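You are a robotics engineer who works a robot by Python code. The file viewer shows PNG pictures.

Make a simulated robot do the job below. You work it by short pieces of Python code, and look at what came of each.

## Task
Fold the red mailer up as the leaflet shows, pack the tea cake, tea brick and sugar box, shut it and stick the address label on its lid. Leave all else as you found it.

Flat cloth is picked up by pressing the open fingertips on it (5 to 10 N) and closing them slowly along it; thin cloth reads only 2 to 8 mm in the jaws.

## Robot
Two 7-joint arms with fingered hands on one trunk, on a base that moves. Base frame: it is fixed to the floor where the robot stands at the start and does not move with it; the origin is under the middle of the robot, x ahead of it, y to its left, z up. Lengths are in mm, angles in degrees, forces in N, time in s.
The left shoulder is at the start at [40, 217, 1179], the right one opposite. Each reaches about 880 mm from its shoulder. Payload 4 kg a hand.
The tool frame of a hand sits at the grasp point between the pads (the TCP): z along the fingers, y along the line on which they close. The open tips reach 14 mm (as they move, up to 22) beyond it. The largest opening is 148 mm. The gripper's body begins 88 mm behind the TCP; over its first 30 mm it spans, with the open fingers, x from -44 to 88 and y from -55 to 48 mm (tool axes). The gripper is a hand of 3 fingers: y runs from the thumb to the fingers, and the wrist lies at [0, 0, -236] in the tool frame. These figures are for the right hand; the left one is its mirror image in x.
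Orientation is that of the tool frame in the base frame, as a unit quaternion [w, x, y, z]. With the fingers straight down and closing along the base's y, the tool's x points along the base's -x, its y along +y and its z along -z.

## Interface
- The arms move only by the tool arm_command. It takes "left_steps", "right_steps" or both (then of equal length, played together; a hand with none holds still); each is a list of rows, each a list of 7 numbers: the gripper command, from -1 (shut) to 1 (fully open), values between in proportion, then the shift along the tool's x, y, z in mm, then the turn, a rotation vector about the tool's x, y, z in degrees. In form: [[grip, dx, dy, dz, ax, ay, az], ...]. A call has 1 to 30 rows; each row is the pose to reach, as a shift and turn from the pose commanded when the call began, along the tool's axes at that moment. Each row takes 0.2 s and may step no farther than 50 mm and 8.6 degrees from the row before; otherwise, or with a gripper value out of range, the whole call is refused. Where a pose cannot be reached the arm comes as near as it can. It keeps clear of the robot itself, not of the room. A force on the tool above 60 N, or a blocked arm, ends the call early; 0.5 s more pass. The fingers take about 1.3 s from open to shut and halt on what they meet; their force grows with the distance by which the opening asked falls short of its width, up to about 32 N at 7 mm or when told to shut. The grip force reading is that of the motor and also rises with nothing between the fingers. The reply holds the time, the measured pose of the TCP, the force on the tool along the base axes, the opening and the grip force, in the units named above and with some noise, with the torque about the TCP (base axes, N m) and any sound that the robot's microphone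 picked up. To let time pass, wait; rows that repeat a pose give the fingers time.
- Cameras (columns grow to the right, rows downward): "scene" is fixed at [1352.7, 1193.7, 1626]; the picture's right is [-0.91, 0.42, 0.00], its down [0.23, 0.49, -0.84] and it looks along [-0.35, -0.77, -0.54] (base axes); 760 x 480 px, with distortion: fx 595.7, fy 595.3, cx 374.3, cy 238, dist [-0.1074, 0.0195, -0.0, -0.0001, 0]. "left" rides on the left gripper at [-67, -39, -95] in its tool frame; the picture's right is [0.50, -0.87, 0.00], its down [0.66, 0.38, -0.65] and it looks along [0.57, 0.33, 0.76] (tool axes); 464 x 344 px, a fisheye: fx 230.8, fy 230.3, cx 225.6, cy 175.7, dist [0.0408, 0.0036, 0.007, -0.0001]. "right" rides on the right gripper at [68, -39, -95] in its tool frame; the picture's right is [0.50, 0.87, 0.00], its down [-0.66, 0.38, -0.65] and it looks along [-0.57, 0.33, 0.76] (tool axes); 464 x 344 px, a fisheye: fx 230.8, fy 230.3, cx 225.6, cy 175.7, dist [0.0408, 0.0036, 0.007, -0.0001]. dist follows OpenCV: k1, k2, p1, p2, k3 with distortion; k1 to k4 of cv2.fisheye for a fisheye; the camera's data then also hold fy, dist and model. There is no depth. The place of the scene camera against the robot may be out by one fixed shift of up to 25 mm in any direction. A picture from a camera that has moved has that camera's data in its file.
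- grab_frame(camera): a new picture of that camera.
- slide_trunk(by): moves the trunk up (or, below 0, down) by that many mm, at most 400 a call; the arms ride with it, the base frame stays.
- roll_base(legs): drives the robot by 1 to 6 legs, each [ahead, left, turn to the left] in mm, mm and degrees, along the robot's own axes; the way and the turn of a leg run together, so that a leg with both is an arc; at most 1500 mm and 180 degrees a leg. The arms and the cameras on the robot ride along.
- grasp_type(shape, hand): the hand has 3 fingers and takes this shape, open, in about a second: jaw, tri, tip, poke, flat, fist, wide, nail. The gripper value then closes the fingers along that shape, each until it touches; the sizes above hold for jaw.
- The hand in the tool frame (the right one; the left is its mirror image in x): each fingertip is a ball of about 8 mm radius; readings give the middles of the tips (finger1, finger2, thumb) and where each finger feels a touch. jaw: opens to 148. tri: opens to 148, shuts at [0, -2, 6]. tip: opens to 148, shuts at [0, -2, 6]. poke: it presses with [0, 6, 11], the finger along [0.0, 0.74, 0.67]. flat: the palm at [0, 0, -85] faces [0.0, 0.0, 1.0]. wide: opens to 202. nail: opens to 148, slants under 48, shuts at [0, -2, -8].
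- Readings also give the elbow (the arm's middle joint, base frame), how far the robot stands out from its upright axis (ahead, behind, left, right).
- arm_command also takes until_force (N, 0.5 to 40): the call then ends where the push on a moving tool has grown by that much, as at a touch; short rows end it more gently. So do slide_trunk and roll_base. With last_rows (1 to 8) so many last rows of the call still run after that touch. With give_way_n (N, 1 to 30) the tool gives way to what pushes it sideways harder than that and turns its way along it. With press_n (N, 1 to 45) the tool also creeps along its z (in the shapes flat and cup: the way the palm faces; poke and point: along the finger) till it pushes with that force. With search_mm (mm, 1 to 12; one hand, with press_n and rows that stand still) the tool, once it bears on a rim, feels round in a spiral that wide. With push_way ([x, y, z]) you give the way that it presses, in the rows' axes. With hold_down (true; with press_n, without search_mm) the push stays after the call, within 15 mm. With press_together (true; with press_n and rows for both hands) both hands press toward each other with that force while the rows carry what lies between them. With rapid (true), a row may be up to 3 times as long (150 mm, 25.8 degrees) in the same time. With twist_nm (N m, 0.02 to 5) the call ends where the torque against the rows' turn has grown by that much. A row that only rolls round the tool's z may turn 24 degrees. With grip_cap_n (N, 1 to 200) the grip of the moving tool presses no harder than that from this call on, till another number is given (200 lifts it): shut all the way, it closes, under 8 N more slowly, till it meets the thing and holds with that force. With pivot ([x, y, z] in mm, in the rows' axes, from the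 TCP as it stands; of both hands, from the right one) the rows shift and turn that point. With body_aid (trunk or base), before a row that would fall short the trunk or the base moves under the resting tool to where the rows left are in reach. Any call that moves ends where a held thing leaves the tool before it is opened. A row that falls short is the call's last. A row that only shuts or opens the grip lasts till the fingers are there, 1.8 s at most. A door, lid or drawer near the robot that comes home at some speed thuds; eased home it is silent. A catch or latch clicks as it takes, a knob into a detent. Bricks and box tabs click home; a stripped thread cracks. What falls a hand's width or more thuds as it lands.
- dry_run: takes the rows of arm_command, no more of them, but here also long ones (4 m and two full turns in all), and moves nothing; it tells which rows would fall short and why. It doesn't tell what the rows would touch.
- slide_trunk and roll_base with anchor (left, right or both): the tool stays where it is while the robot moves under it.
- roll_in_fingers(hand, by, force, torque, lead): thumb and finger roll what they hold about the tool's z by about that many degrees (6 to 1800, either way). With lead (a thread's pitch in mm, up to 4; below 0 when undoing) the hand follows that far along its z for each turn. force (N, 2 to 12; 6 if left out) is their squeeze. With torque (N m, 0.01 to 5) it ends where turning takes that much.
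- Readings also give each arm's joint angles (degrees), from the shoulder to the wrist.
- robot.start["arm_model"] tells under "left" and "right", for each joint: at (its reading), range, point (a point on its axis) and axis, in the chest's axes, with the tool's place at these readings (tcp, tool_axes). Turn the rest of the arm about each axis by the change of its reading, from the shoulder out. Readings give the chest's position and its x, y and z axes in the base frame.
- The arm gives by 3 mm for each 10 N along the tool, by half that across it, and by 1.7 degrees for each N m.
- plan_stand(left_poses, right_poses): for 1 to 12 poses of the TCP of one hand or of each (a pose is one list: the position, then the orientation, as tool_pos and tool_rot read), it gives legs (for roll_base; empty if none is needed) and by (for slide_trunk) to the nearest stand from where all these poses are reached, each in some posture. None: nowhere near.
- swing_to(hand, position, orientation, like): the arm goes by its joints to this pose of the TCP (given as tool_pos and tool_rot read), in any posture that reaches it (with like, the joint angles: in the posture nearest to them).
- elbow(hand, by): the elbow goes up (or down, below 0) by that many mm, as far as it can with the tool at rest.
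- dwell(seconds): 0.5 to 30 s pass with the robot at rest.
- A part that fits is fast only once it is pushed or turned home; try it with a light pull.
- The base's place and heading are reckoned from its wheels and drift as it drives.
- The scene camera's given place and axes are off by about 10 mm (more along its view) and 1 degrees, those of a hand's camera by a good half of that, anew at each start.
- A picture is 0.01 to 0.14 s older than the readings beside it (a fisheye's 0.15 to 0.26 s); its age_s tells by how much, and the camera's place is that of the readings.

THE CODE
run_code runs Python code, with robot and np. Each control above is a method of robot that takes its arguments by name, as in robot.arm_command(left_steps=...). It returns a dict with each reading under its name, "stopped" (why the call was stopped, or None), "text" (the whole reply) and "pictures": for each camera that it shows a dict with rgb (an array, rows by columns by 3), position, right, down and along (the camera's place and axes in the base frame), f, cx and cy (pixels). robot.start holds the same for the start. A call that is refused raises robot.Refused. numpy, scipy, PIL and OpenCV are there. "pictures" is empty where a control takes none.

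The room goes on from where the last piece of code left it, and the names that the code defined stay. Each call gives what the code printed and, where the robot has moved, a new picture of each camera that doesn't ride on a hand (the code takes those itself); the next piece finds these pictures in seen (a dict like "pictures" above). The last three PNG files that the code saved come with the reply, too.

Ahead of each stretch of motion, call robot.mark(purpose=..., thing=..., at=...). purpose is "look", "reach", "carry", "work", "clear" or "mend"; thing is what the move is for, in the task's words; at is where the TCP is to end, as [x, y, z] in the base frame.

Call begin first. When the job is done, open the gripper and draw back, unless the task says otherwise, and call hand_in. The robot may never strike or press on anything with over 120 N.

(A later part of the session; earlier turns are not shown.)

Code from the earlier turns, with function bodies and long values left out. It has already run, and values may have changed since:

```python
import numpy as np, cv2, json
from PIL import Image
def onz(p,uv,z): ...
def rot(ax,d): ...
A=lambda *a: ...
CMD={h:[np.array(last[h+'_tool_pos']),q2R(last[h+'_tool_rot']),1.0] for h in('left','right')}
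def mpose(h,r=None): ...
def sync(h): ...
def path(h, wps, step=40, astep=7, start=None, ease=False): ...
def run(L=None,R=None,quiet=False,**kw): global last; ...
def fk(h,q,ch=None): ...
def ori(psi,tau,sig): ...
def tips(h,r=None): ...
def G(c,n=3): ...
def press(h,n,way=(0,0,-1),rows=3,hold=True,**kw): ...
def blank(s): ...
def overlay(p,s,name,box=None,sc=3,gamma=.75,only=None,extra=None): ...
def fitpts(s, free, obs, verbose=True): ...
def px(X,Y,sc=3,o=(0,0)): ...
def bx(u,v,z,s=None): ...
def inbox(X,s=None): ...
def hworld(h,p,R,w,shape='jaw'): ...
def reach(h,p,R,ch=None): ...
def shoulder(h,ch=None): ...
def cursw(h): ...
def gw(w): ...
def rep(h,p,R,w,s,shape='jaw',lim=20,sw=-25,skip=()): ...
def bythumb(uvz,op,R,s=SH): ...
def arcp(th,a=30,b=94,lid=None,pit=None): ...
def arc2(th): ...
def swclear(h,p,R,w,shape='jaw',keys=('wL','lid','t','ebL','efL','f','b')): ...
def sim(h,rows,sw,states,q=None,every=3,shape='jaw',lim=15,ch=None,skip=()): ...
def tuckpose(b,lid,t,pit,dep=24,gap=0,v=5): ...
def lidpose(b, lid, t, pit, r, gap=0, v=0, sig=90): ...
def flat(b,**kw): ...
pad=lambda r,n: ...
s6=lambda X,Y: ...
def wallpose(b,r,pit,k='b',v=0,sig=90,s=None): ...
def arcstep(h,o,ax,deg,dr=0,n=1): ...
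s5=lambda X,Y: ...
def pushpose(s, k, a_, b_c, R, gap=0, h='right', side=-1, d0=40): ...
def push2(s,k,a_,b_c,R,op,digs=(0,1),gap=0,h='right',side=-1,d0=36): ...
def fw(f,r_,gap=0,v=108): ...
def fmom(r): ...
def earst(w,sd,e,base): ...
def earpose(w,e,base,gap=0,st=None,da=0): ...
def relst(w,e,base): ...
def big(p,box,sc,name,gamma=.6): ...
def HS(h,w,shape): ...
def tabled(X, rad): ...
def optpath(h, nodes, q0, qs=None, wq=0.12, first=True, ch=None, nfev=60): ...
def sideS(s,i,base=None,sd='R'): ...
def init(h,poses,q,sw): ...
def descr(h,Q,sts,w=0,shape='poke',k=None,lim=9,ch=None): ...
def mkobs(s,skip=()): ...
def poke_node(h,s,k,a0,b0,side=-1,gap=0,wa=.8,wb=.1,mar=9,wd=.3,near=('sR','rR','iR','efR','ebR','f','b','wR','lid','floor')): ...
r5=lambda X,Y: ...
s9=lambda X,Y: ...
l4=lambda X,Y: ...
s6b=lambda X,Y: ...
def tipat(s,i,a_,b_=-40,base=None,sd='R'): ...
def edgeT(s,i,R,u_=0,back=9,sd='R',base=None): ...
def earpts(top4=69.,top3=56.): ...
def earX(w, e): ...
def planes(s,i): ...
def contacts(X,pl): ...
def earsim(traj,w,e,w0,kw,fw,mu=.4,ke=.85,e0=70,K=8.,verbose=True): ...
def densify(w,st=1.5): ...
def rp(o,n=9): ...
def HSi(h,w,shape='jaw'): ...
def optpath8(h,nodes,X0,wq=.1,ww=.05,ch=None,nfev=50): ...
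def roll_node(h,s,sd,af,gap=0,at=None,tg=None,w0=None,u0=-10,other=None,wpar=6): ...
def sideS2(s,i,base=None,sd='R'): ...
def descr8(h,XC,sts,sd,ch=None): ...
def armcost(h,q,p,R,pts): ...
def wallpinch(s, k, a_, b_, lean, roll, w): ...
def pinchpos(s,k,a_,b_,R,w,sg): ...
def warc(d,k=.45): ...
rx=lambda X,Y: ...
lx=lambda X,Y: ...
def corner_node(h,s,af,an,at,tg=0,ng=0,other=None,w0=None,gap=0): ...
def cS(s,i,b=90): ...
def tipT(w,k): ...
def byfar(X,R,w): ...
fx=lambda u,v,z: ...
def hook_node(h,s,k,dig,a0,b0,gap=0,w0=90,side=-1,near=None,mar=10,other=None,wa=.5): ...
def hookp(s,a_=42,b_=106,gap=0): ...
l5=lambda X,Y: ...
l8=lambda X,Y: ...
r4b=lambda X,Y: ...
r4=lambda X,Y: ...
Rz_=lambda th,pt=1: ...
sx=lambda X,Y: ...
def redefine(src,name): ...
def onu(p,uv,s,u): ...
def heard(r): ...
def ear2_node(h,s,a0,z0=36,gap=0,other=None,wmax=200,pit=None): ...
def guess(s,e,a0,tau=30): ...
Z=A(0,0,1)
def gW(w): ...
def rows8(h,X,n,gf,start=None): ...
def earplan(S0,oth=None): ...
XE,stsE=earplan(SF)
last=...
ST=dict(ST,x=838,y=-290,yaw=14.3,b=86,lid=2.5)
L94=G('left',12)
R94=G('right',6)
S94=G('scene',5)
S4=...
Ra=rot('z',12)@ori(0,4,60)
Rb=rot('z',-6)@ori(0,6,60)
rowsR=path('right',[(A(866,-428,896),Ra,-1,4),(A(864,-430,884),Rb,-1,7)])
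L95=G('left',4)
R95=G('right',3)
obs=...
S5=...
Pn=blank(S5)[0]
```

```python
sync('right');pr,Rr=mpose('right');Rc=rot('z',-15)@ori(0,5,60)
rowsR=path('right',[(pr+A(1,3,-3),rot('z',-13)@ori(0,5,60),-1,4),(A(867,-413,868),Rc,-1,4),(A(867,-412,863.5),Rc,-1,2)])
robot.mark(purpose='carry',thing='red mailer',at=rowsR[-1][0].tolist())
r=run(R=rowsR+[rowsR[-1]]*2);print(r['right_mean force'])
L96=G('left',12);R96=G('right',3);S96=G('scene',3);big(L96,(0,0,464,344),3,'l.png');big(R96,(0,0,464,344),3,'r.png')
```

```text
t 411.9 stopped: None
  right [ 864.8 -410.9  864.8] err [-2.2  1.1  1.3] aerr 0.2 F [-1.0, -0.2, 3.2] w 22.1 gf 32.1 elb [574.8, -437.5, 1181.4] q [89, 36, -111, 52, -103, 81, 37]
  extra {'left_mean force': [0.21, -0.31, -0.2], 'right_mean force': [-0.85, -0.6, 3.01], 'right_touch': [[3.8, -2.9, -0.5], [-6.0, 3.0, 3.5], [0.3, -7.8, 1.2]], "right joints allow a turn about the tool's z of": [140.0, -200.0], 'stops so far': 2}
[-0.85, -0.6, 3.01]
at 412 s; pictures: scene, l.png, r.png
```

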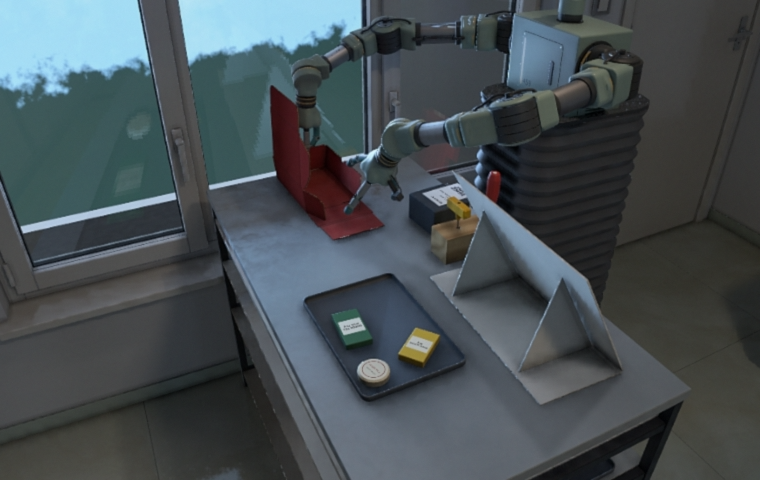

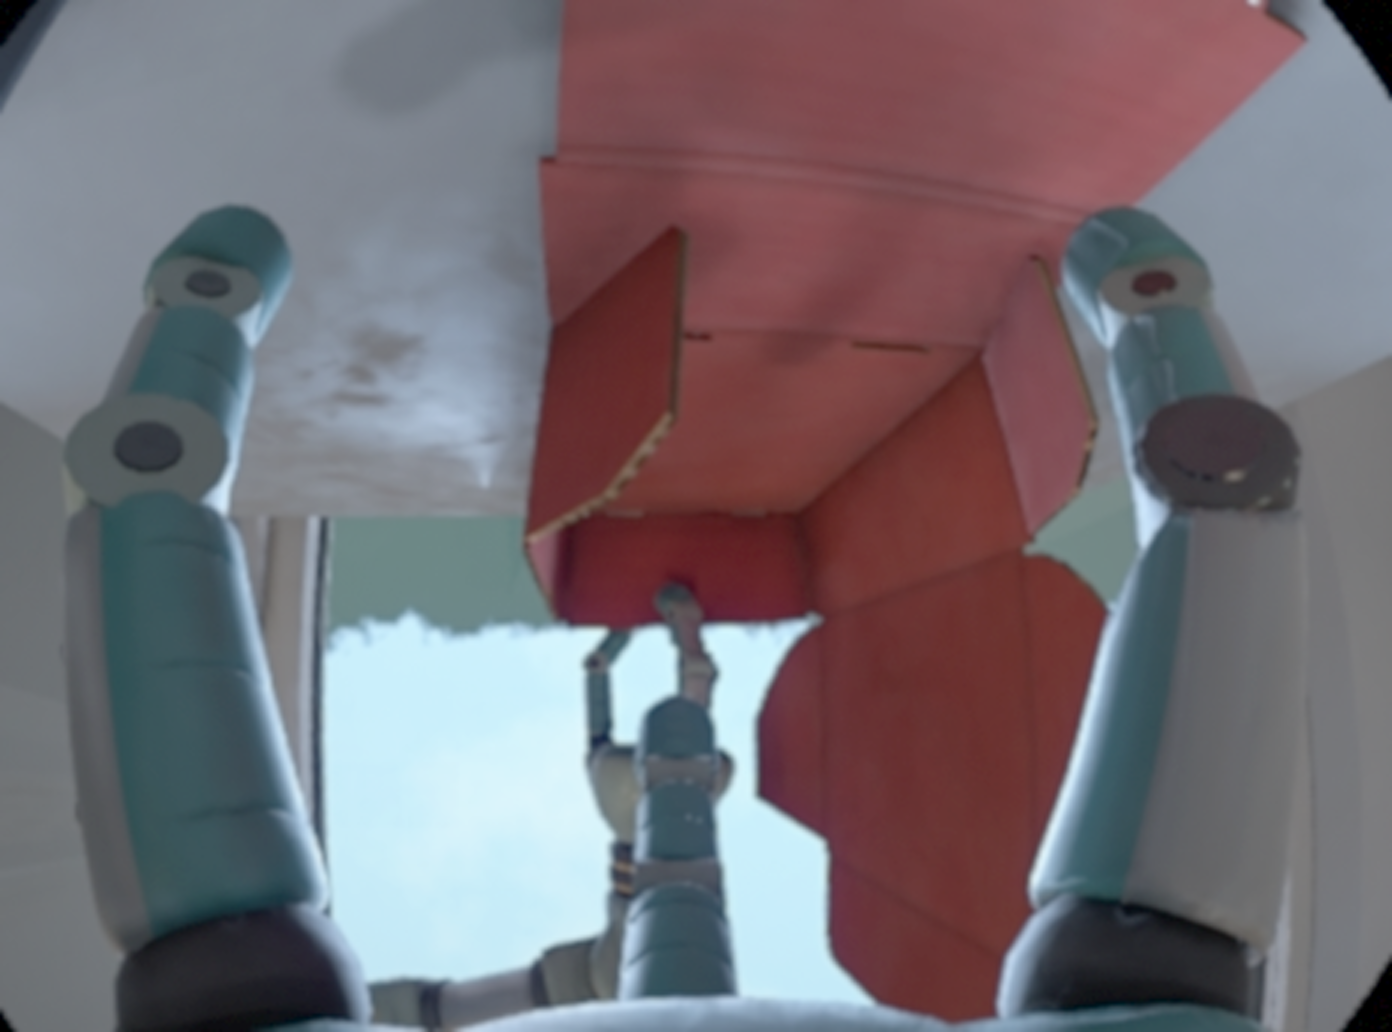

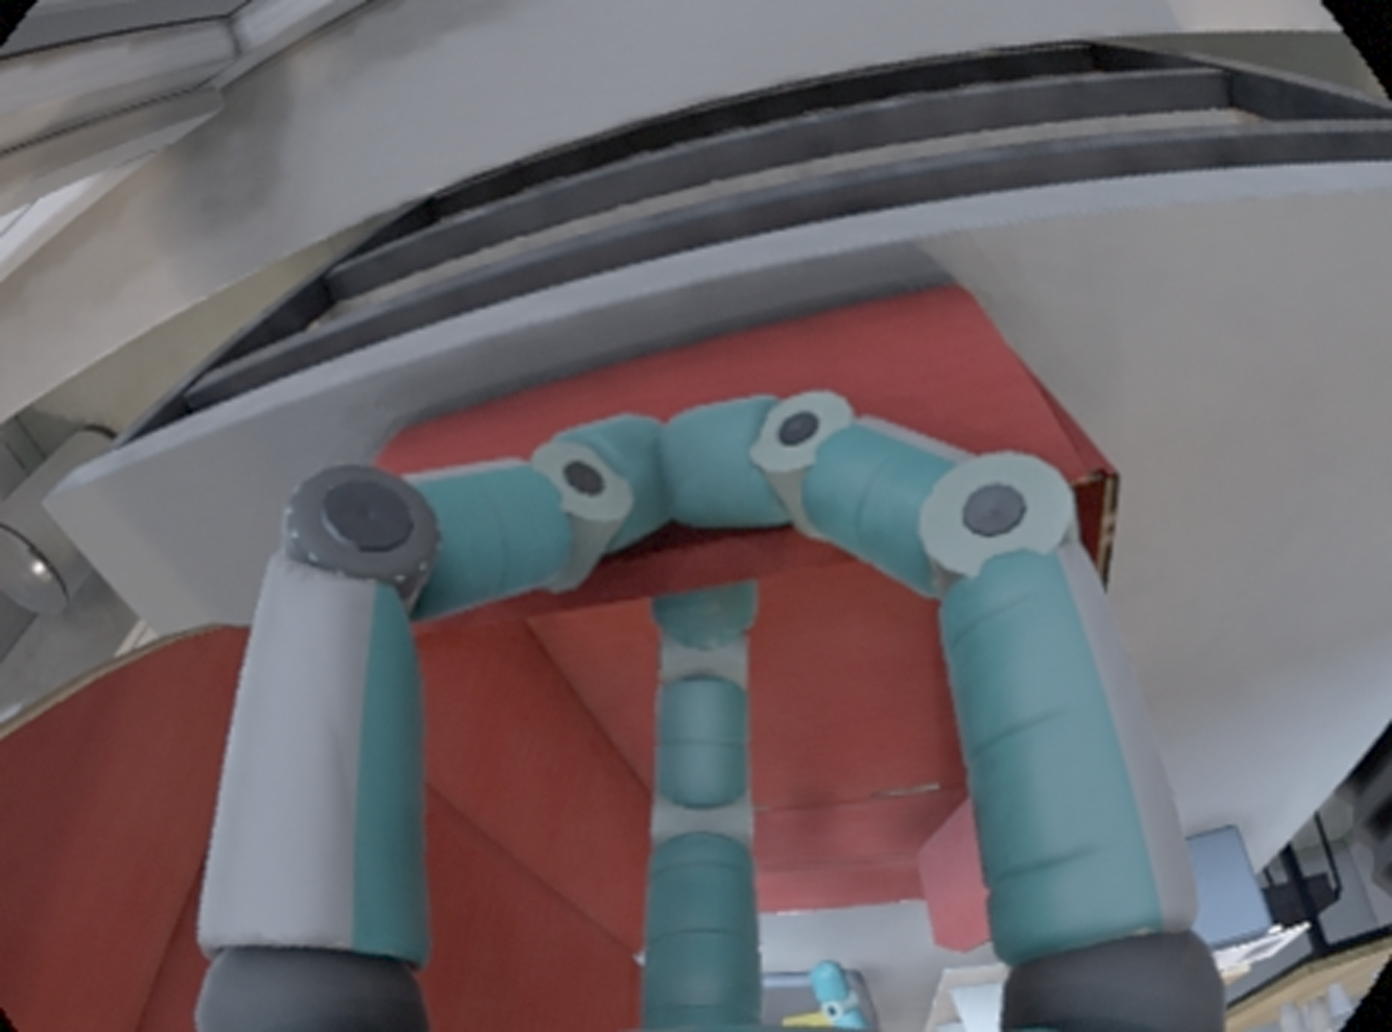

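```python
obs=[(L96,'sL',1,px(540,159)),(L96,'iL',2,px(1306,39)),(L96,'ebL',2,px(1038,258)),(L96,'efL',2,px(678,229)),(L96,'floor',1,px(553,326)),(L96,'floor',2,px(982,350)),(L96,'efL',5,px(527,541)),(L96,'floor',3,px(800,514)),(L96,'ebL',5,px(1031,537)),(L96,'wR',5,px(759,796)),(L96,'lid',1,px(827,839)),(L96,'lid',3,px(1022,551)),(L96,'slotLb',(26,116.5),px(852,344)),(L96,'slotLb',(58,116.5),px(929,350)),
(R96,'sR',0,px(964,285)),(R96,'sR',3,px(402,432)),(R96,'sR',1,px(1108,466))]
ST=fitpts(dict(S5,yaw=3,x=860,y=-295,z=802.2,roll=0,pitch=0,sR=90,sL=0),['x','y','yaw','ebL','efL','sR','b','lid','f','wR'],obs)
print(inbox(tips('right')));sync('right');pr,Rr=mpose('right')
Rp=rot('z',ST['yaw'])@ori(0,0,60);tb=inbox(tips('right'));vm=(min(tb[0,1],tb[2,1])*.5+max(tb[0,1],tb[2,1])*.5+tb[1,1])/2;print('wall mid',vm)
p1=bx(inbox(pr)[0],vm-4,pr[2]+1)
rowsR=[(pr,Rr,gw(30))]+path('right',[(p1,Rp,gw(44),3),(p1+A(0,0,38),Rp,gw(44),2)],start=(pr,Rr,gw(30)))
sim('right',rowsR,cursw('right'),ST,every=1,lim=10)
robot.mark(purpose='reach',thing='top of the right side wall',at=bx(-2,vm+6,902).tolist())
r=run(R=rowsR,quiet=True);print(r['right_width'],r.get('right_touch'),r['right_wrist_force'])
R97=G('right',2);overlay(R97,ST,'r.png')
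```

```text
{'x': 876.7, 'y': -289.4, 'yaw': 2.8, 'ebL': 20.5, 'efL': 27.7, 'sR': 88.9, 'b': 84.5, 'lid': 7.0, 'f': 85.9, 'wR': 28.1} res [ 1.5  2.1 -4.2  0.4  0.1  1.5  0.1 -0.3 -1.7 -1.3  1.8 -0.8 -0.1 -1.1 -1.1 -1.3  0.1 -1.6 -0.1 -2.   0.3  1.9 -2.3 -1.3 -0.6 -0.2 -0.4 -0.   0.7
  1.7  0.5  0.  -7.7 -0.1]
[[ -20.6 -128.6  867.1]
 [ -15.4 -108.9  862.9]
 [ -10.5 -128.2  864.6]]
wall mid -118.64558145303076
0 [ 865. -411.  865.] 608 [89, 35, -113, 50, -101, 80, 35] 0.0 el [ 579. -435. 1178.] {'ymin': -509, 'disp': 359} {'efR': (-6, 'tip0'), 'sR': (-8, 'tip0'), 'rR': (-5, 'f0.1'), 'iR': (-1, 'tip0')}
1 [ 865. -412.  865.] 615 [89, 33, -113, 47, -99, 82, 26] 0.0 el [ 584. -427. 1176.] {'ymin': -512, 'disp': 361} {'efR': (-2, 'tip0'), 'ebR': (10, 'tip2'), 'sR': (-5, 'tip0'), 'rR': (-1, 'f0.1'), 'iR': (3, 'tip0')}
2 [ 865. -412.  865.] 621 [88, 32, -113, 42, -98, 85, 16] 0.0 el [ 588. -418. 1173.] {'ymin': -515, 'disp': 364} {'efR': (2, 'tip0'), 'ebR': (8, 'tip2'), 'sR': (-1, 'tip0'), 'rR': (3, 'f0.1'), 'iR': (7, 'tip0')}
3 [ 865. -413.  866.] 628 [88, 30, -113, 38, -98, 88, 6] 0.0 el [ 594. -406. 1169.] {'ymin': -516, 'disp': 366} {'efR': (6, 'tip0'), 'ebR': (6, 'tip2'), 'sR': (3, 'tip0'), 'rR': (8, 'f0.1')}
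4 [ 865. -413.  885.] 626 [90, 30, -113, 39, -98, 90, 6] 0.0 el [ 592. -411. 1181.] {'ymin': -516, 'disp': 371} {'efR': (6, 'tip0'), 'sR': (3, 'tip0'), 'rR': (4, 'tip0')}
5 [ 865. -413.  904.] 624 [92, 31, -114, 41, -99, 92, 6] 0.0 el [ 591. -414. 1193.] {'ymin': -516, 'disp': 376} {}
43.1 None [-0.9, -0.5, 0.5]
at 415 s; pictures: scene, r.png
```

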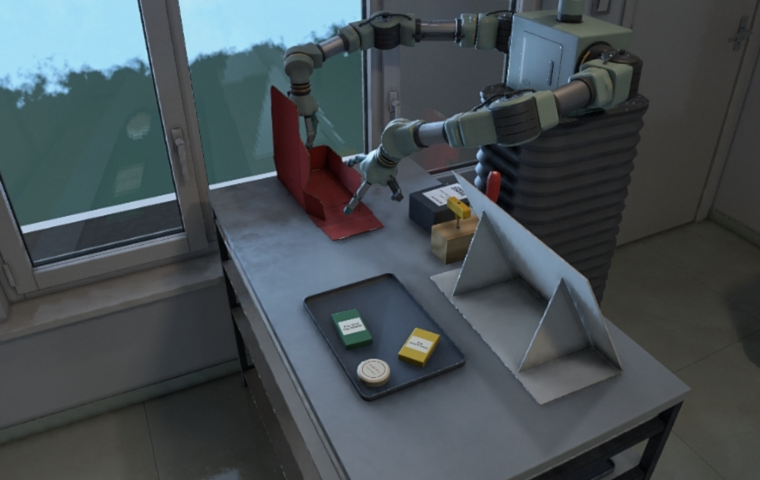

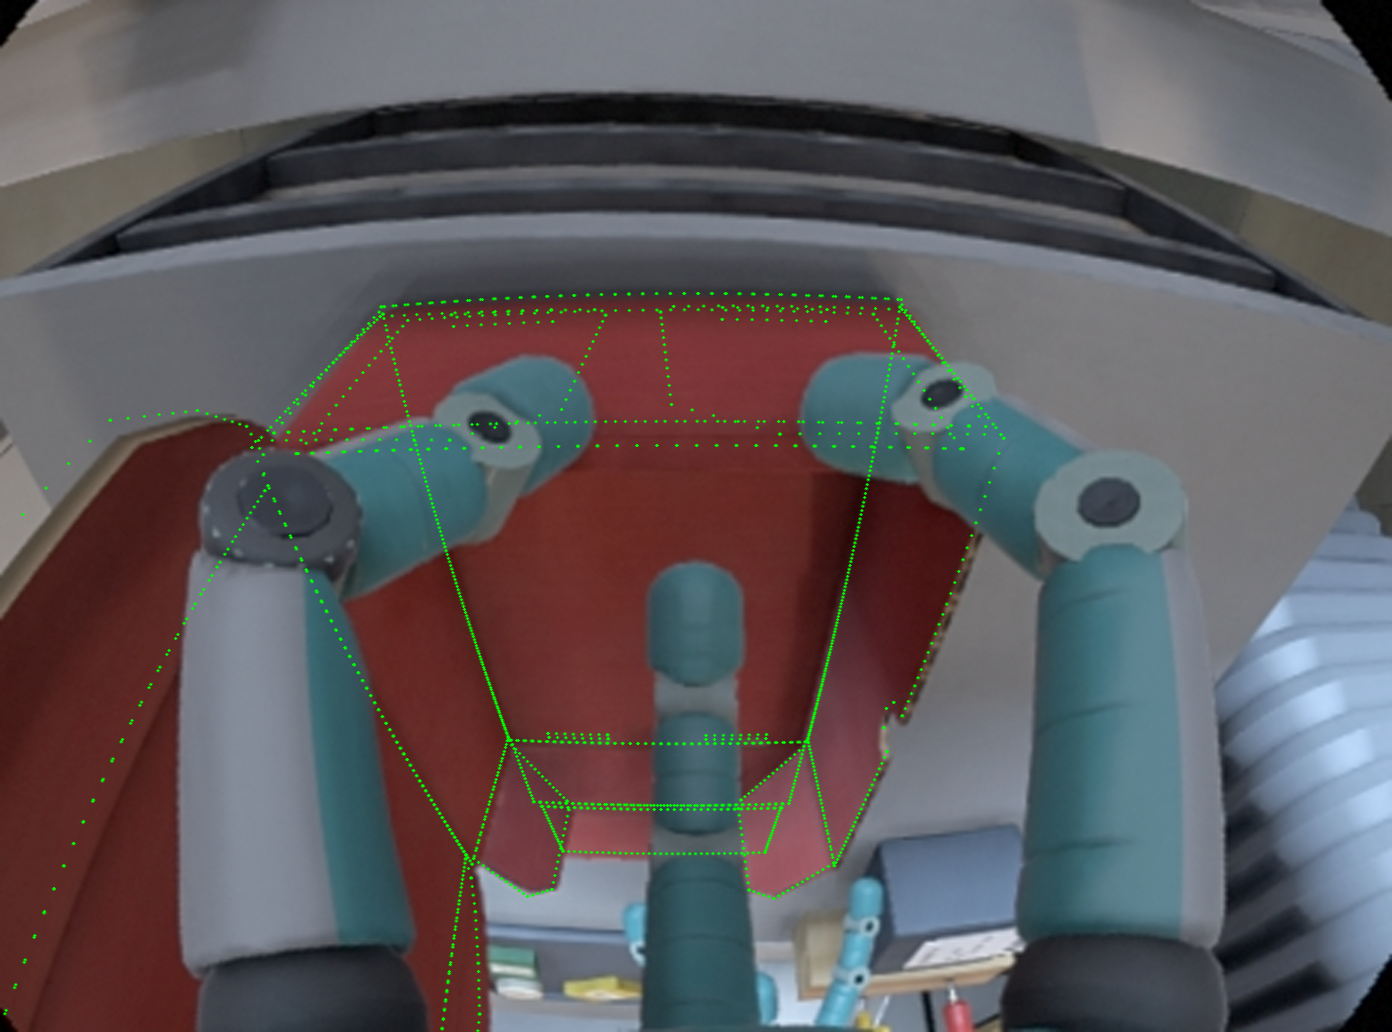

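```python
print([inbox(onz(R97,px(700,y),z)[0]).round(1) for y,z in((437,879),(470,880.5))])
pr,Rr=mpose('right');Rq=rot('z',ST['yaw'])@ori(0,2,60);top=bx(-8,-113,899)
rowsR=path('right',[(top+A(0,0,3),Rq,gw(10),2),(top,Rq,gw(0.5),2)])
r=run(R=rowsR+[rowsR[-1]],quiet=True);print(inbox(tips('right')),r['right_gripper_force'],r['right_wrist_force'])
L98=G('left',16);R98=G('right',3)
robot.mark(purpose='work',thing='top of the right side wall (tabs into slots)',at=(top-A(0,0,8)).tolist())
r=press('right',18,rows=3,hold=False);print(inbox(tips('right')))
R99=G('right',3);L99=G('left',16)
a=[cv2.resize((255*(p['rgb'][160:225,175:285]/255.)**.5).astype(np.uint8),None,fx=11,fy=11,interpolation=cv2.INTER_CUBIC) for p in(L98,L99)];Image.fromarray(np.vstack(a)).save('l.png')
a=[cv2.resize((255*(p['rgb'][70:250]/255.)**.6).astype(np.uint8),None,fx=3,fy=3,interpolation=cv2.INTER_CUBIC) for p in(R98,R99)];Image.fromarray(np.vstack(a)).save('r.png')
```

```text
[array([ -17.6, -121.6,  879. ]), array([ -17.6, -114.2,  880.5])]
[[ -12.4 -116.6  892.9]
 [  -8.4 -106.7  891.3]
 [  -2.4 -116.1  893.5]] 32.2 [-0.2, -0.3, -0.7]
  !! {'heard': 'click, click'} CLICK
t 417.3 stopped: None
  right [ 875.2 -401.9  892.5] err [ 0.4  1.2 -5.7] aerr 0.4 F [-2.5, -0.1, 17.8] w 0.2 gf 32.3 elb [585.0, -416.3, 1187.7] q [91, 32, -112, 44, -100, 87, 11]
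  extra {'left_mean force': [-0.01, 0.03, 0.07], 'right_mean force': [-0.46, -0.69, 9.07], "right joints allow a turn about the tool's z of": [160.0, -180.0], 'heard': 'click, click', 'stops so far': 2}
[[ -12.9 -115.1  886.3]
 [  -7.9 -105.5  885.7]
 [  -1.9 -115.   887.8]]
at 418 s; pictures: scene, l.png, r.png
```

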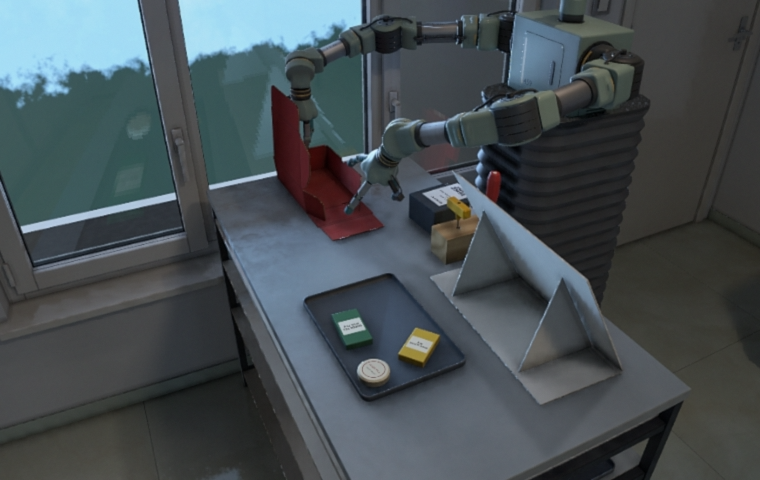

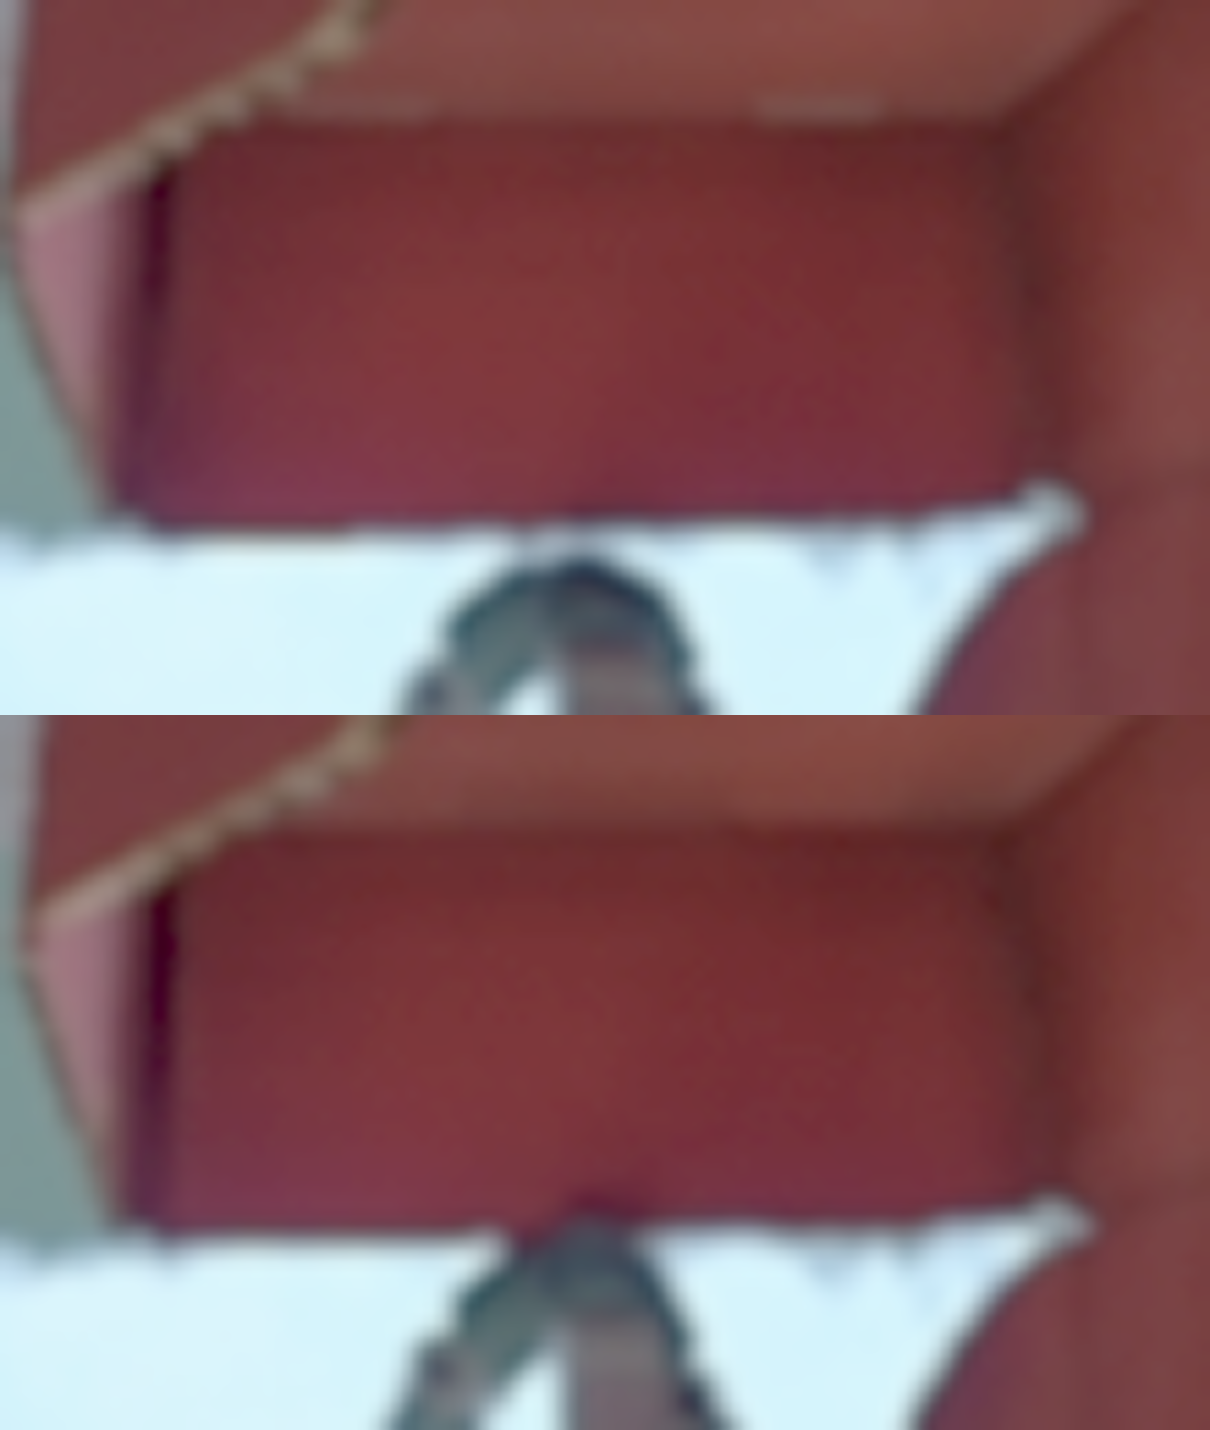

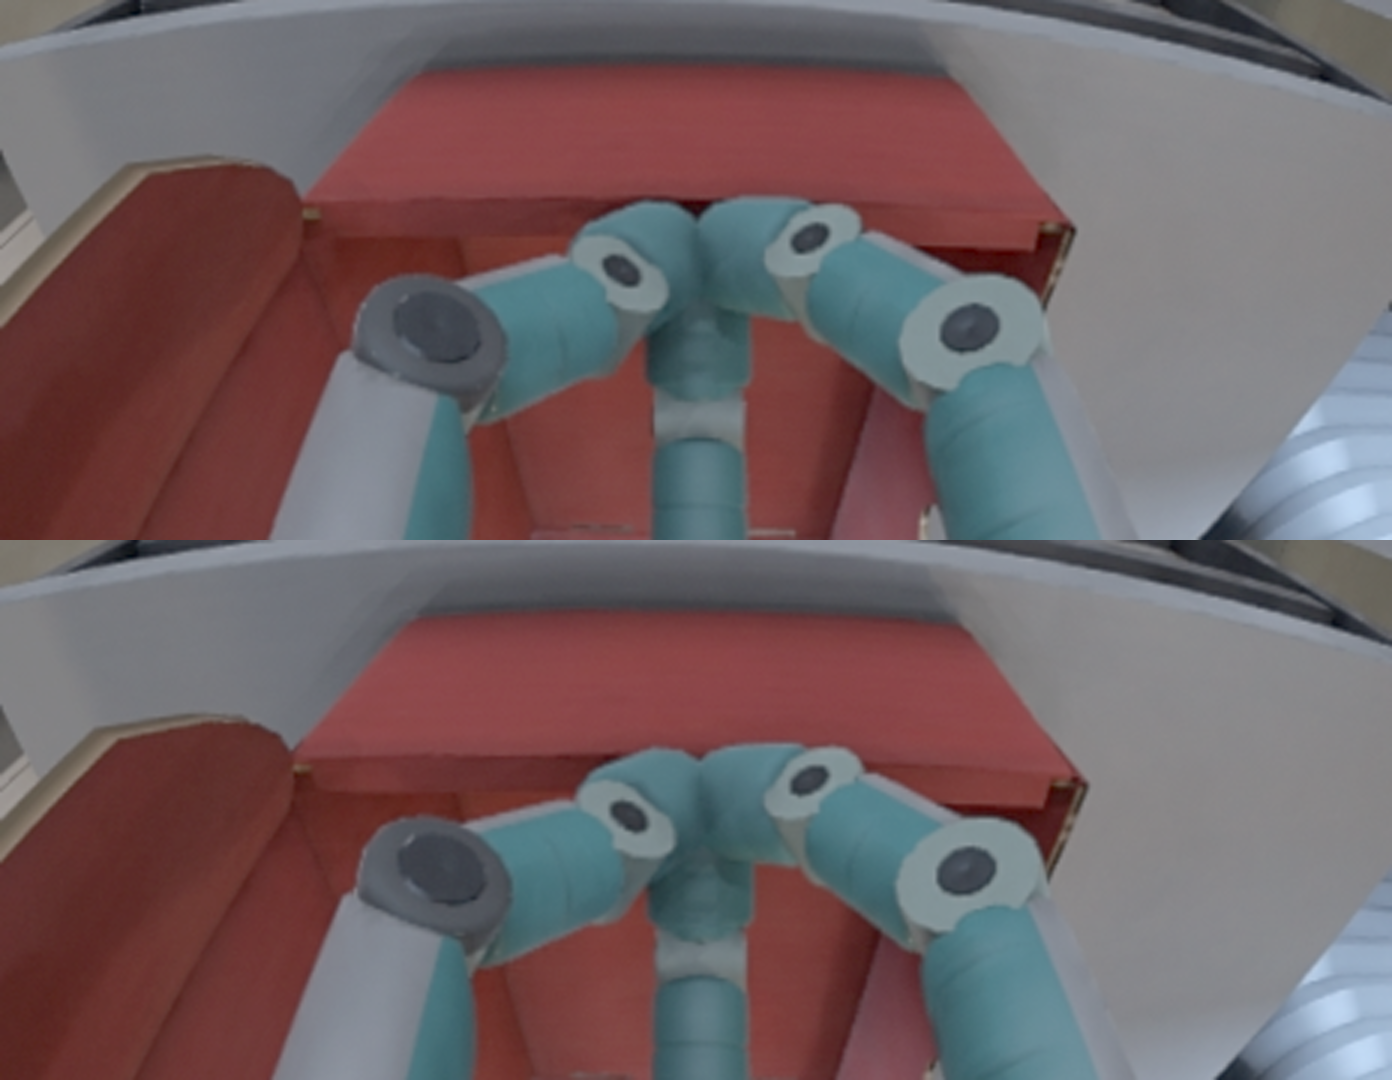

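```python
pr,Rr=mpose('right');oth=hworld('right',pr,Rr,1)[:2]
XE0=XE.copy();XE,stsE=earplan(ST,oth)
print([reach('left',*fk('left',x[:7])[:2]) for x in XE]);print(last['chest position'],shoulder('left'),shoulder('right'))
```

```text
55.31900234769523
0 [ 868. -134.  879.] pit 4 rol -41 y [-0.9 -0.4  0.3] [85, 4, -114, 49, -51, 46, 41] el [ 637.  182. 1151.] tab 33 ymin -208  {'efL': (2, 'f1.1'), 'ebL': (1, 'f2.2')}
1 [ 867. -146.  868.] pit 6 rol -37 y [-0.9 -0.4  0.2] [86, 1, -118, 49, -53, 42, 46] el [ 636.  164. 1156.] tab 27 ymin -211  {'efL': (0, 'tip1'), 'ebL': (0, 'tip2')}
2 [ 868. -153.  859.] pit 8 rol -35 y [-0.9 -0.4  0.1] [87, -1, -122, 49, -54, 40, 50] el [ 635.  149. 1161.] tab 24 ymin -206  {'efL': (0, 'tip1'), 'ebL': (0, 'tip2')}
3 [ 868. -171.  858.] pit 10 rol -34 y [-0.9 -0.4  0.1] [87, -4, -123, 48, -54, 37, 52] el [ 633.  133. 1161.] tab 27 ymin -214  {'efL': (0, 'tip1'), 'ebL': (0, 'tip2')}
4 [ 869. -194.  859.] pit 11 rol -37 y [-0.9 -0.4  0.1] [86, -6, -123, 47, -54, 34, 52] el [ 630.  120. 1155.] tab 26 ymin -237  {'efL': (0, 'tip1'), 'ebL': (0, 'tip2')}
5 [ 869. -219.  863.] pit 12 rol -41 y [-0.9 -0.4  0.1] [84, -8, -120, 44, -52, 31, 49] el [ 627.  110. 1144.] tab 22 ymin -270  {'efL': (0, 'tip1'), 'ebL': (0, 'tip2')}
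6 [ 869. -235.  865.] pit 12 rol -45 y [-0.9 -0.4  0.1] [81, -8, -116, 43, -50, 30, 45] el [ 624.  107. 1129.] tab 13 ymin -296  {'efL': (0, 'tip1'), 'ebL': (0, 'tip2')}
7 [ 869. -243.  869.] pit 12 rol -49 y [-0.9 -0.4  0.1] [79, -7, -112, 41, -48, 29, 41] el [ 622.  110. 1116.] tab 10 ymin -308  {'floor': (9, 'tip1'), 'efL': (0, 'tip1'), 'ebL': (1, 'tip2')}
[150. 120.  85.  60.  62.  86. 119. 142.]
[610, 610, 610, 612, 614, 618, 621, 623]
[234.2, -24.8, 1193.8] [ 272.7  190.1 1194.8] [ 265.2 -243.  1194.6]
at 418 s; pictures: none, as the robot has not moved
```

```python
es=[27,38,60,90,115,140,160,172];a0s=[54,42,36,33,33,36,41,44]
def earplan(S0,oth=None):
    sts=[dict(S0,efL=e,ebL=e) for e in es]
    nodes=[ear2_node('left',s,a,other=oth,gap=(3 if j==0 else 0),wmax=147,z0=40) for j,(s,a) in enumerate(zip(sts,a0s))]
    X,c=optpath8('left',nodes,XE,ww=.01,wq=.15);print(c);descr('left',X[:,:7],sts,X[:,7],'jaw',lim=9);print(X[:,7].round());return X,sts
XE,stsE=earplan(ST,oth);print([reach('left',*fk('left',x[:7])[:2]) for x in XE])
for x in XE:
    p,R,_=fk('left',x[:7]);print([inbox(p+R@tipT(x[7],k)).round().tolist() for k in range(3)])
overlay(L99,ST,'l.png');print(inbox(tips('left')))
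```

```text
34.27939067893558
0 [ 868. -139.  878.] pit 4 rol -41 y [-0.9 -0.4  0.2] [86, 3, -117, 49, -47, 45, 40] el [ 637.  176. 1155.] tab 32 ymin -212  {'efL': (3, 'f1.1'), 'ebL': (2, 'f2.1')}
1 [ 867. -156.  874.] pit 6 rol -39 y [-0.9 -0.4  0.2] [86, 0, -119, 48, -49, 42, 43] el [ 636.  157. 1158.] tab 28 ymin -228  {'efL': (0, 'tip1'), 'ebL': (0, 'tip2')}
2 [ 868. -166.  870.] pit 7 rol -37 y [-0.9 -0.4  0.2] [87, -2, -121, 48, -49, 40, 46] el [ 635.  145. 1161.] tab 27 ymin -231  {'efL': (0, 'tip1'), 'ebL': (0, 'tip2')}
3 [ 868. -180.  867.] pit 8 rol -36 y [-0.9 -0.4  0.1] [87, -5, -124, 46, -49, 38, 47] el [ 633.  129. 1162.] tab 26 ymin -240  {'efL': (0, 'tip1'), 'ebL': (0, 'tip2')}
4 [ 868. -194.  866.] pit 9 rol -37 y [-0.9 -0.4  0.1] [87, -6, -124, 45, -48, 36, 47] el [ 630.  118. 1159.] tab 25 ymin -253  {'efL': (0, 'tip1'), 'ebL': (0, 'tip2')}
5 [ 869. -211.  866.] pit 10 rol -40 y [-0.9 -0.4  0.1] [85, -7, -122, 44, -46, 33, 46] el [ 628.  113. 1150.] tab 20 ymin -271  {'efL': (0, 'tip1'), 'ebL': (0, 'tip2')}
6 [ 869. -226.  867.] pit 11 rol -44 y [-0.9 -0.4  0.1] [83, -8, -120, 43, -45, 31, 43] el [ 626.  110. 1138.] tab 14 ymin -291  {'efL': (0, 'tip1'), 'ebL': (1, 'tip2')}
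7 [ 868. -234.  869.] pit 11 rol -47 y [-0.9 -0.4  0.1] [82, -7, -117, 43, -44, 29, 41] el [ 625.  112. 1129.] tab 10 ymin -302  {'floor': (9, 'tip1'), 'f': (8, 'f1.1'), 'efL': (0, 'tip1'), 'b': (9, 'tip2'), 'ebL': (1, 'tip2')}
[148. 139. 121. 105. 103. 111. 128. 145.]
[611, 612, 613, 615, 617, 618, 620, 621]
[[-5.0, 85.0, 927.0], [-70.0, 177.0, 840.0], [71.0, 179.0, 853.0]]
[[-8.0, 69.0, 918.0], [-66.0, 159.0, 836.0], [68.0, 160.0, 854.0]]
[[-9.0, 66.0, 907.0], [-58.0, 147.0, 835.0], [59.0, 148.0, 854.0]]
[[-9.0, 57.0, 898.0], [-51.0, 131.0, 835.0], [53.0, 131.0, 855.0]]
[[-10.0, 45.0, 896.0], [-49.0, 116.0, 833.0], [51.0, 116.0, 855.0]]
[[-12.0, 27.0, 901.0], [-52.0, 99.0, 829.0], [55.0, 100.0, 855.0]]
[[-15.0, 7.0, 911.0], [-58.0, 84.0, 823.0], [62.0, 87.0, 854.0]]
[[-17.0, -5.0, 922.0], [-66.0, 76.0, 819.0], [69.0, 82.0, 854.0]]
[[-129.   230.5  853.1]
 [ -48.4  140.9  929.1]
 [  12.4  248.8  857.8]]
at 418 s; pictures: l.png
```

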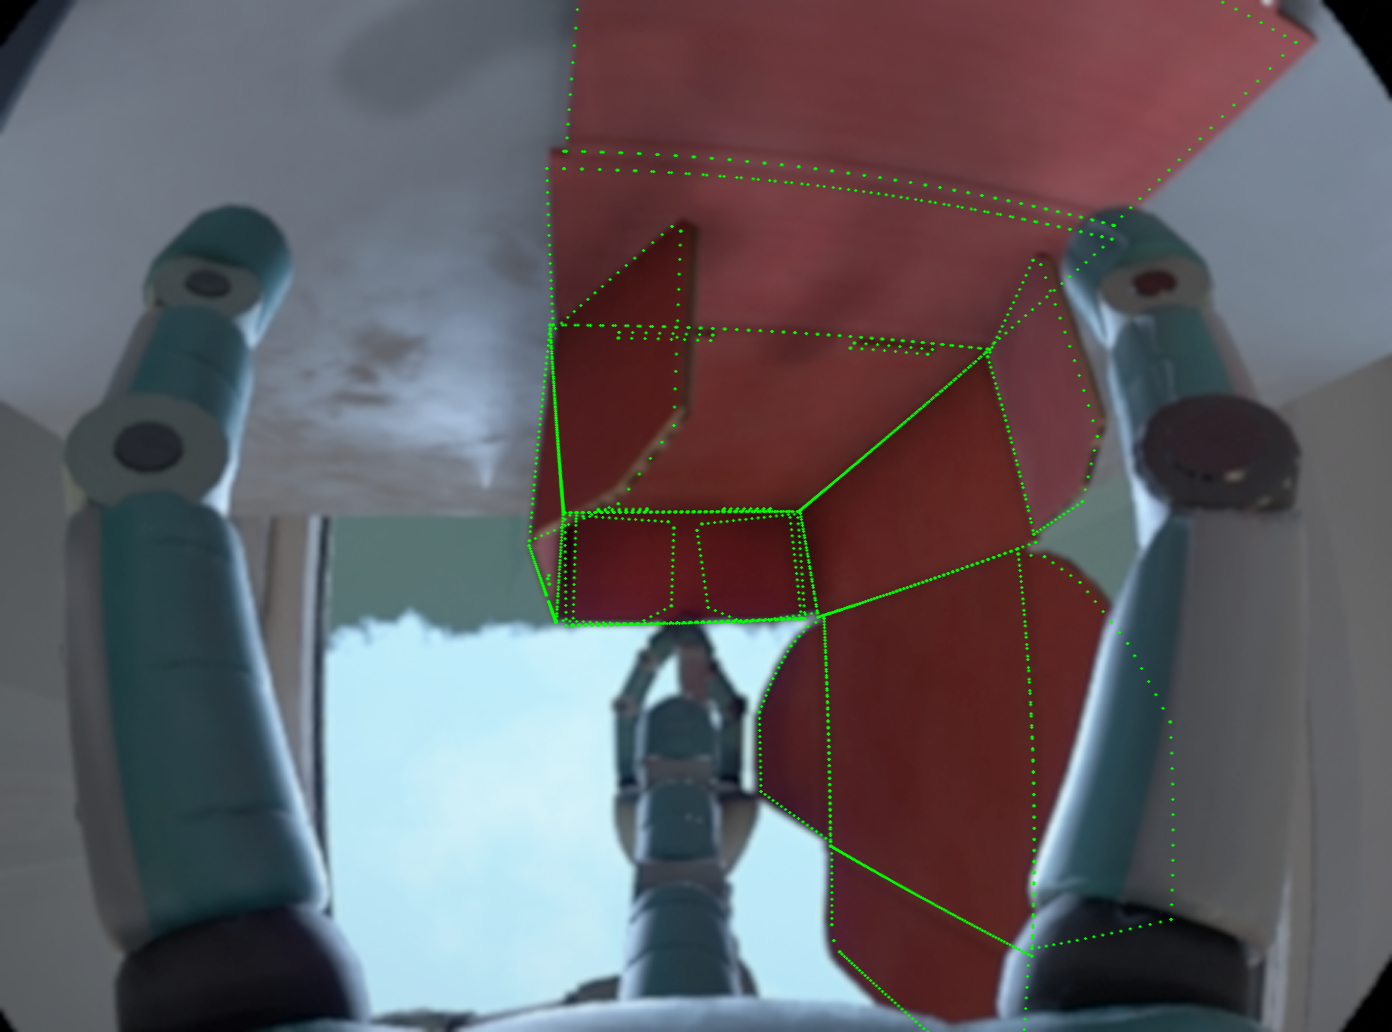

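```python
obs=[(L99,'sL',1,px(550,152)),(L99,'iL',2,px(1317,39)),(L99,'ebL',2,px(1044,256)),(L99,'efL',2,px(686,222)),(L99,'floor',1,px(556,322)),(L99,'floor',2,px(989,348)),(L99,'efL',5,px(534,535)),(L99,'floor',3,px(802,513)),(L99,'ebL',5,px(1036,535)),(L99,'wR',5,px(761,793)),(L99,'lid',1,px(829,839)),(L99,'slotLb',(26,116.5),px(858,341)),(L99,'slotLb',(58,116.5),px(935,348))]
ST=fitpts(ST,['x','y','yaw','ebL','efL','b','lid','f'],obs)
XE,stsE=earplan(ST,oth)
robot.mark(purpose='work',thing='red mailer (hold it down)',at=mpose('right')[0].tolist())
r=press('right',28,rows=2,hold=True);print(inbox(tips('right')))
U,V=rot('z',ST['yaw'])[:,0],rot('z',ST['yaw'])[:,1]
p0,R0,_=fk('left',XE[0,:7]);sync('left');CMD['left'][2]=1
rows=path('left',[(p0+V*38+Z*3,R0,1,3),(p0,R0,1,2)],step=25)
rows+=rows8('left',XE[1:4],[2,2,2],lambda w:min(1,gw(w)),start=rows[-1])
sim('left',rows[:6],cursw('left'),ST,every=1,lim=12)
robot.mark(purpose='work',thing='left ears of the mailer',at=rows[-1][0].tolist())
r=run(L=rows);print(r['left_fingertips'],inbox(tips('left')),r['right_wrist_force'])
L100=G('left',3);overlay(L100,stsE[3],'l.png')
```

```text
{'x': 877.0, 'y': -286.1, 'yaw': 2.4, 'ebL': 21.8, 'efL': 27.0, 'b': 86.5, 'lid': 4.2, 'f': 86.0} res [ 1.4  1.7 -2.2 -0.6  0.1  0.5  0.2 -0.5 -0.9 -1.1  2.2 -0.7 -0.3  0.9 -1.  -1.  -0.2 -0.8 -0.5 -0.1  0.5  2.6  0.1  0.1  0.3  0.1]
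29.518859194141335
0 [ 868. -137.  876.] pit 5 rol -39 y [-0.9 -0.4  0.2] [86, 2, -118, 49, -48, 44, 41] el [ 637.  173. 1158.] tab 30 ymin -212  {'efL': (3, 'f1.1'), 'ebL': (2, 'f2.1')}
1 [ 868. -153.  873.] pit 6 rol -39 y [-0.9 -0.4  0.2] [86, 0, -119, 48, -49, 42, 42] el [ 636.  159. 1158.] tab 27 ymin -224  {'efL': (0, 'tip1'), 'ebL': (0, 'tip2')}
2 [ 868. -162.  869.] pit 7 rol -38 y [-0.9 -0.4  0.2] [86, -1, -120, 48, -49, 40, 44] el [ 635.  152. 1158.] tab 26 ymin -226  {'efL': (0, 'tip1'), 'ebL': (0, 'tip2')}
3 [ 868. -175.  867.] pit 8 rol -39 y [-0.9 -0.4  0.1] [86, -2, -120, 48, -49, 37, 44] el [ 634.  144. 1154.] tab 26 ymin -232  {'efL': (0, 'tip1'), 'ebL': (0, 'tip2')}
4 [ 868. -189.  866.] pit 9 rol -41 y [-0.9 -0.4  0.1] [85, -3, -120, 47, -48, 35, 44] el [ 632.  137. 1148.] tab 23 ymin -245  {'efL': (0, 'tip1'), 'ebL': (0, 'tip2')}
5 [ 868. -206.  866.] pit 10 rol -43 y [-0.9 -0.4  0.1] [83, -4, -118, 46, -48, 32, 43] el [ 630.  130. 1139.] tab 19 ymin -263  {'efL': (0, 'tip1'), 'ebL': (0, 'tip2')}
6 [ 868. -221.  867.] pit 11 rol -46 y [-0.9 -0.4  0.1] [81, -5, -115, 44, -48, 31, 41] el [ 627.  123. 1129.] tab 13 ymin -284  {'efL': (0, 'tip1'), 'ebL': (0, 'tip2')}
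7 [ 868. -230.  869.] pit 11 rol -48 y [-0.9 -0.4  0.1] [80, -6, -113, 43, -48, 31, 40] el [ 625.  119. 1122.] tab 10 ymin -297  {'floor': (9, 'tip1'), 'f': (8, 'f1.1'), 'efL': (0, 'tip1'), 'b': (8, 'tip2'), 'ebL': (0, 'tip2')}
[147. 138. 119. 103. 100. 109. 127. 144.]
  !! {'right_still pressing with': 28} 
t 418.2 stopped: None
  right [ 876.5 -402.1  891.4] err [ 1.3 -0.2 -1.1] aerr 0.2 F [-4.4, -1.5, 24.7] w 0.2 gf 32.1 elb [588.2, -410.7, 1189.3] q [90, 31, -112, 43, -100, 87, 10]
  extra {'left_mean force': [-0.04, -0.22, -0.06], 'right_mean force': [-3.69, -1.04, 22.02], 'right_still pressing with': 28, "right joints allow a turn about the tool's z of": [160.0, -180.0], 'stops so far': 2}
[[ -11.3 -118.7  885.2]
 [  -6.3 -109.1  884.5]
 [  -0.9 -118.7  887. ]]
0 [829. -87. 884.] 558 [86, 16, -109, 72, -77, 42, 69] 0.0 el [ 631.  257. 1163.] {'sd': 113, 'T': 121, 'leaf': 33, 'disp': 83} {}
1 [847. -93. 882.] 578 [85, 13, -108, 64, -70, 44, 58] 0.0 el [ 632.  240. 1155.] {'sd': 104, 'T': 122, 'leaf': 32, 'disp': 100} {}
2 [866. -99. 880.] 599 [84, 10, -108, 55, -64, 48, 45] 0.0 el [ 634.  220. 1147.] {'sd': 90, 'T': 122, 'leaf': 34, 'disp': 115} {}
3 [ 867. -118.  879.] 605 [84, 7, -109, 52, -62, 48, 45] 0.0 el [ 635.  201. 1146.] {'sd': 84, 'T': 121, 'leaf': 48, 'disp': 116} {'ebL': (5, 'tip2')}
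4 [ 867. -137.  877.] 611 [83, 4, -109, 49, -62, 48, 45] 0.0 el [ 634.  181. 1143.] {'sd': 78, 'T': 121, 'leaf': 62, 'disp': 120} {'efL': (4, 'f1.1'), 'ebL': (-4, 'f2.2')}
5 [ 867. -144.  876.] 611 [83, 3, -109, 48, -62, 47, 46] 0.0 el [ 634.  174. 1143.] {'sd': 77, 'T': 121, 'leaf': 64, 'disp': 120} {'efL': (-1, 'tip1'), 'ebL': (-9, 'f2.2')}
  !! {'right_still pressing with': 28} 
t 421.1 stopped: None
  left [ 867.6 -175.7  868.5] err [ 0.4 -1.7  0.3] aerr 0.4 F [-0.1, 1.6, -0.1] w 91.6 gf 0.1 elb [632.1, 161.9, 1122.9] q [80, 1, -102, 50, -78, 44, 54]
  extra {'left_touch': [[-38.4, 25.8, 16.9], None, [4.7, -64.0, 14.9]], 'right_still pressing with': 28, "left joints allow a turn about the tool's z of": [220.0, -120.0], 'stops so far': 2}
[[-39.1, 20.3, 7.8], [35.3, 21.0, 8.0], [-0.1, -67.2, 10.9]] [[-37.3 123.9 840.8]
 [ -8.8  73.8 887.8]
 [ 57.8 130.4 850.4]] [-4.8, -1.9, 28.4]
at 423 s; pictures: scene, l.png
```

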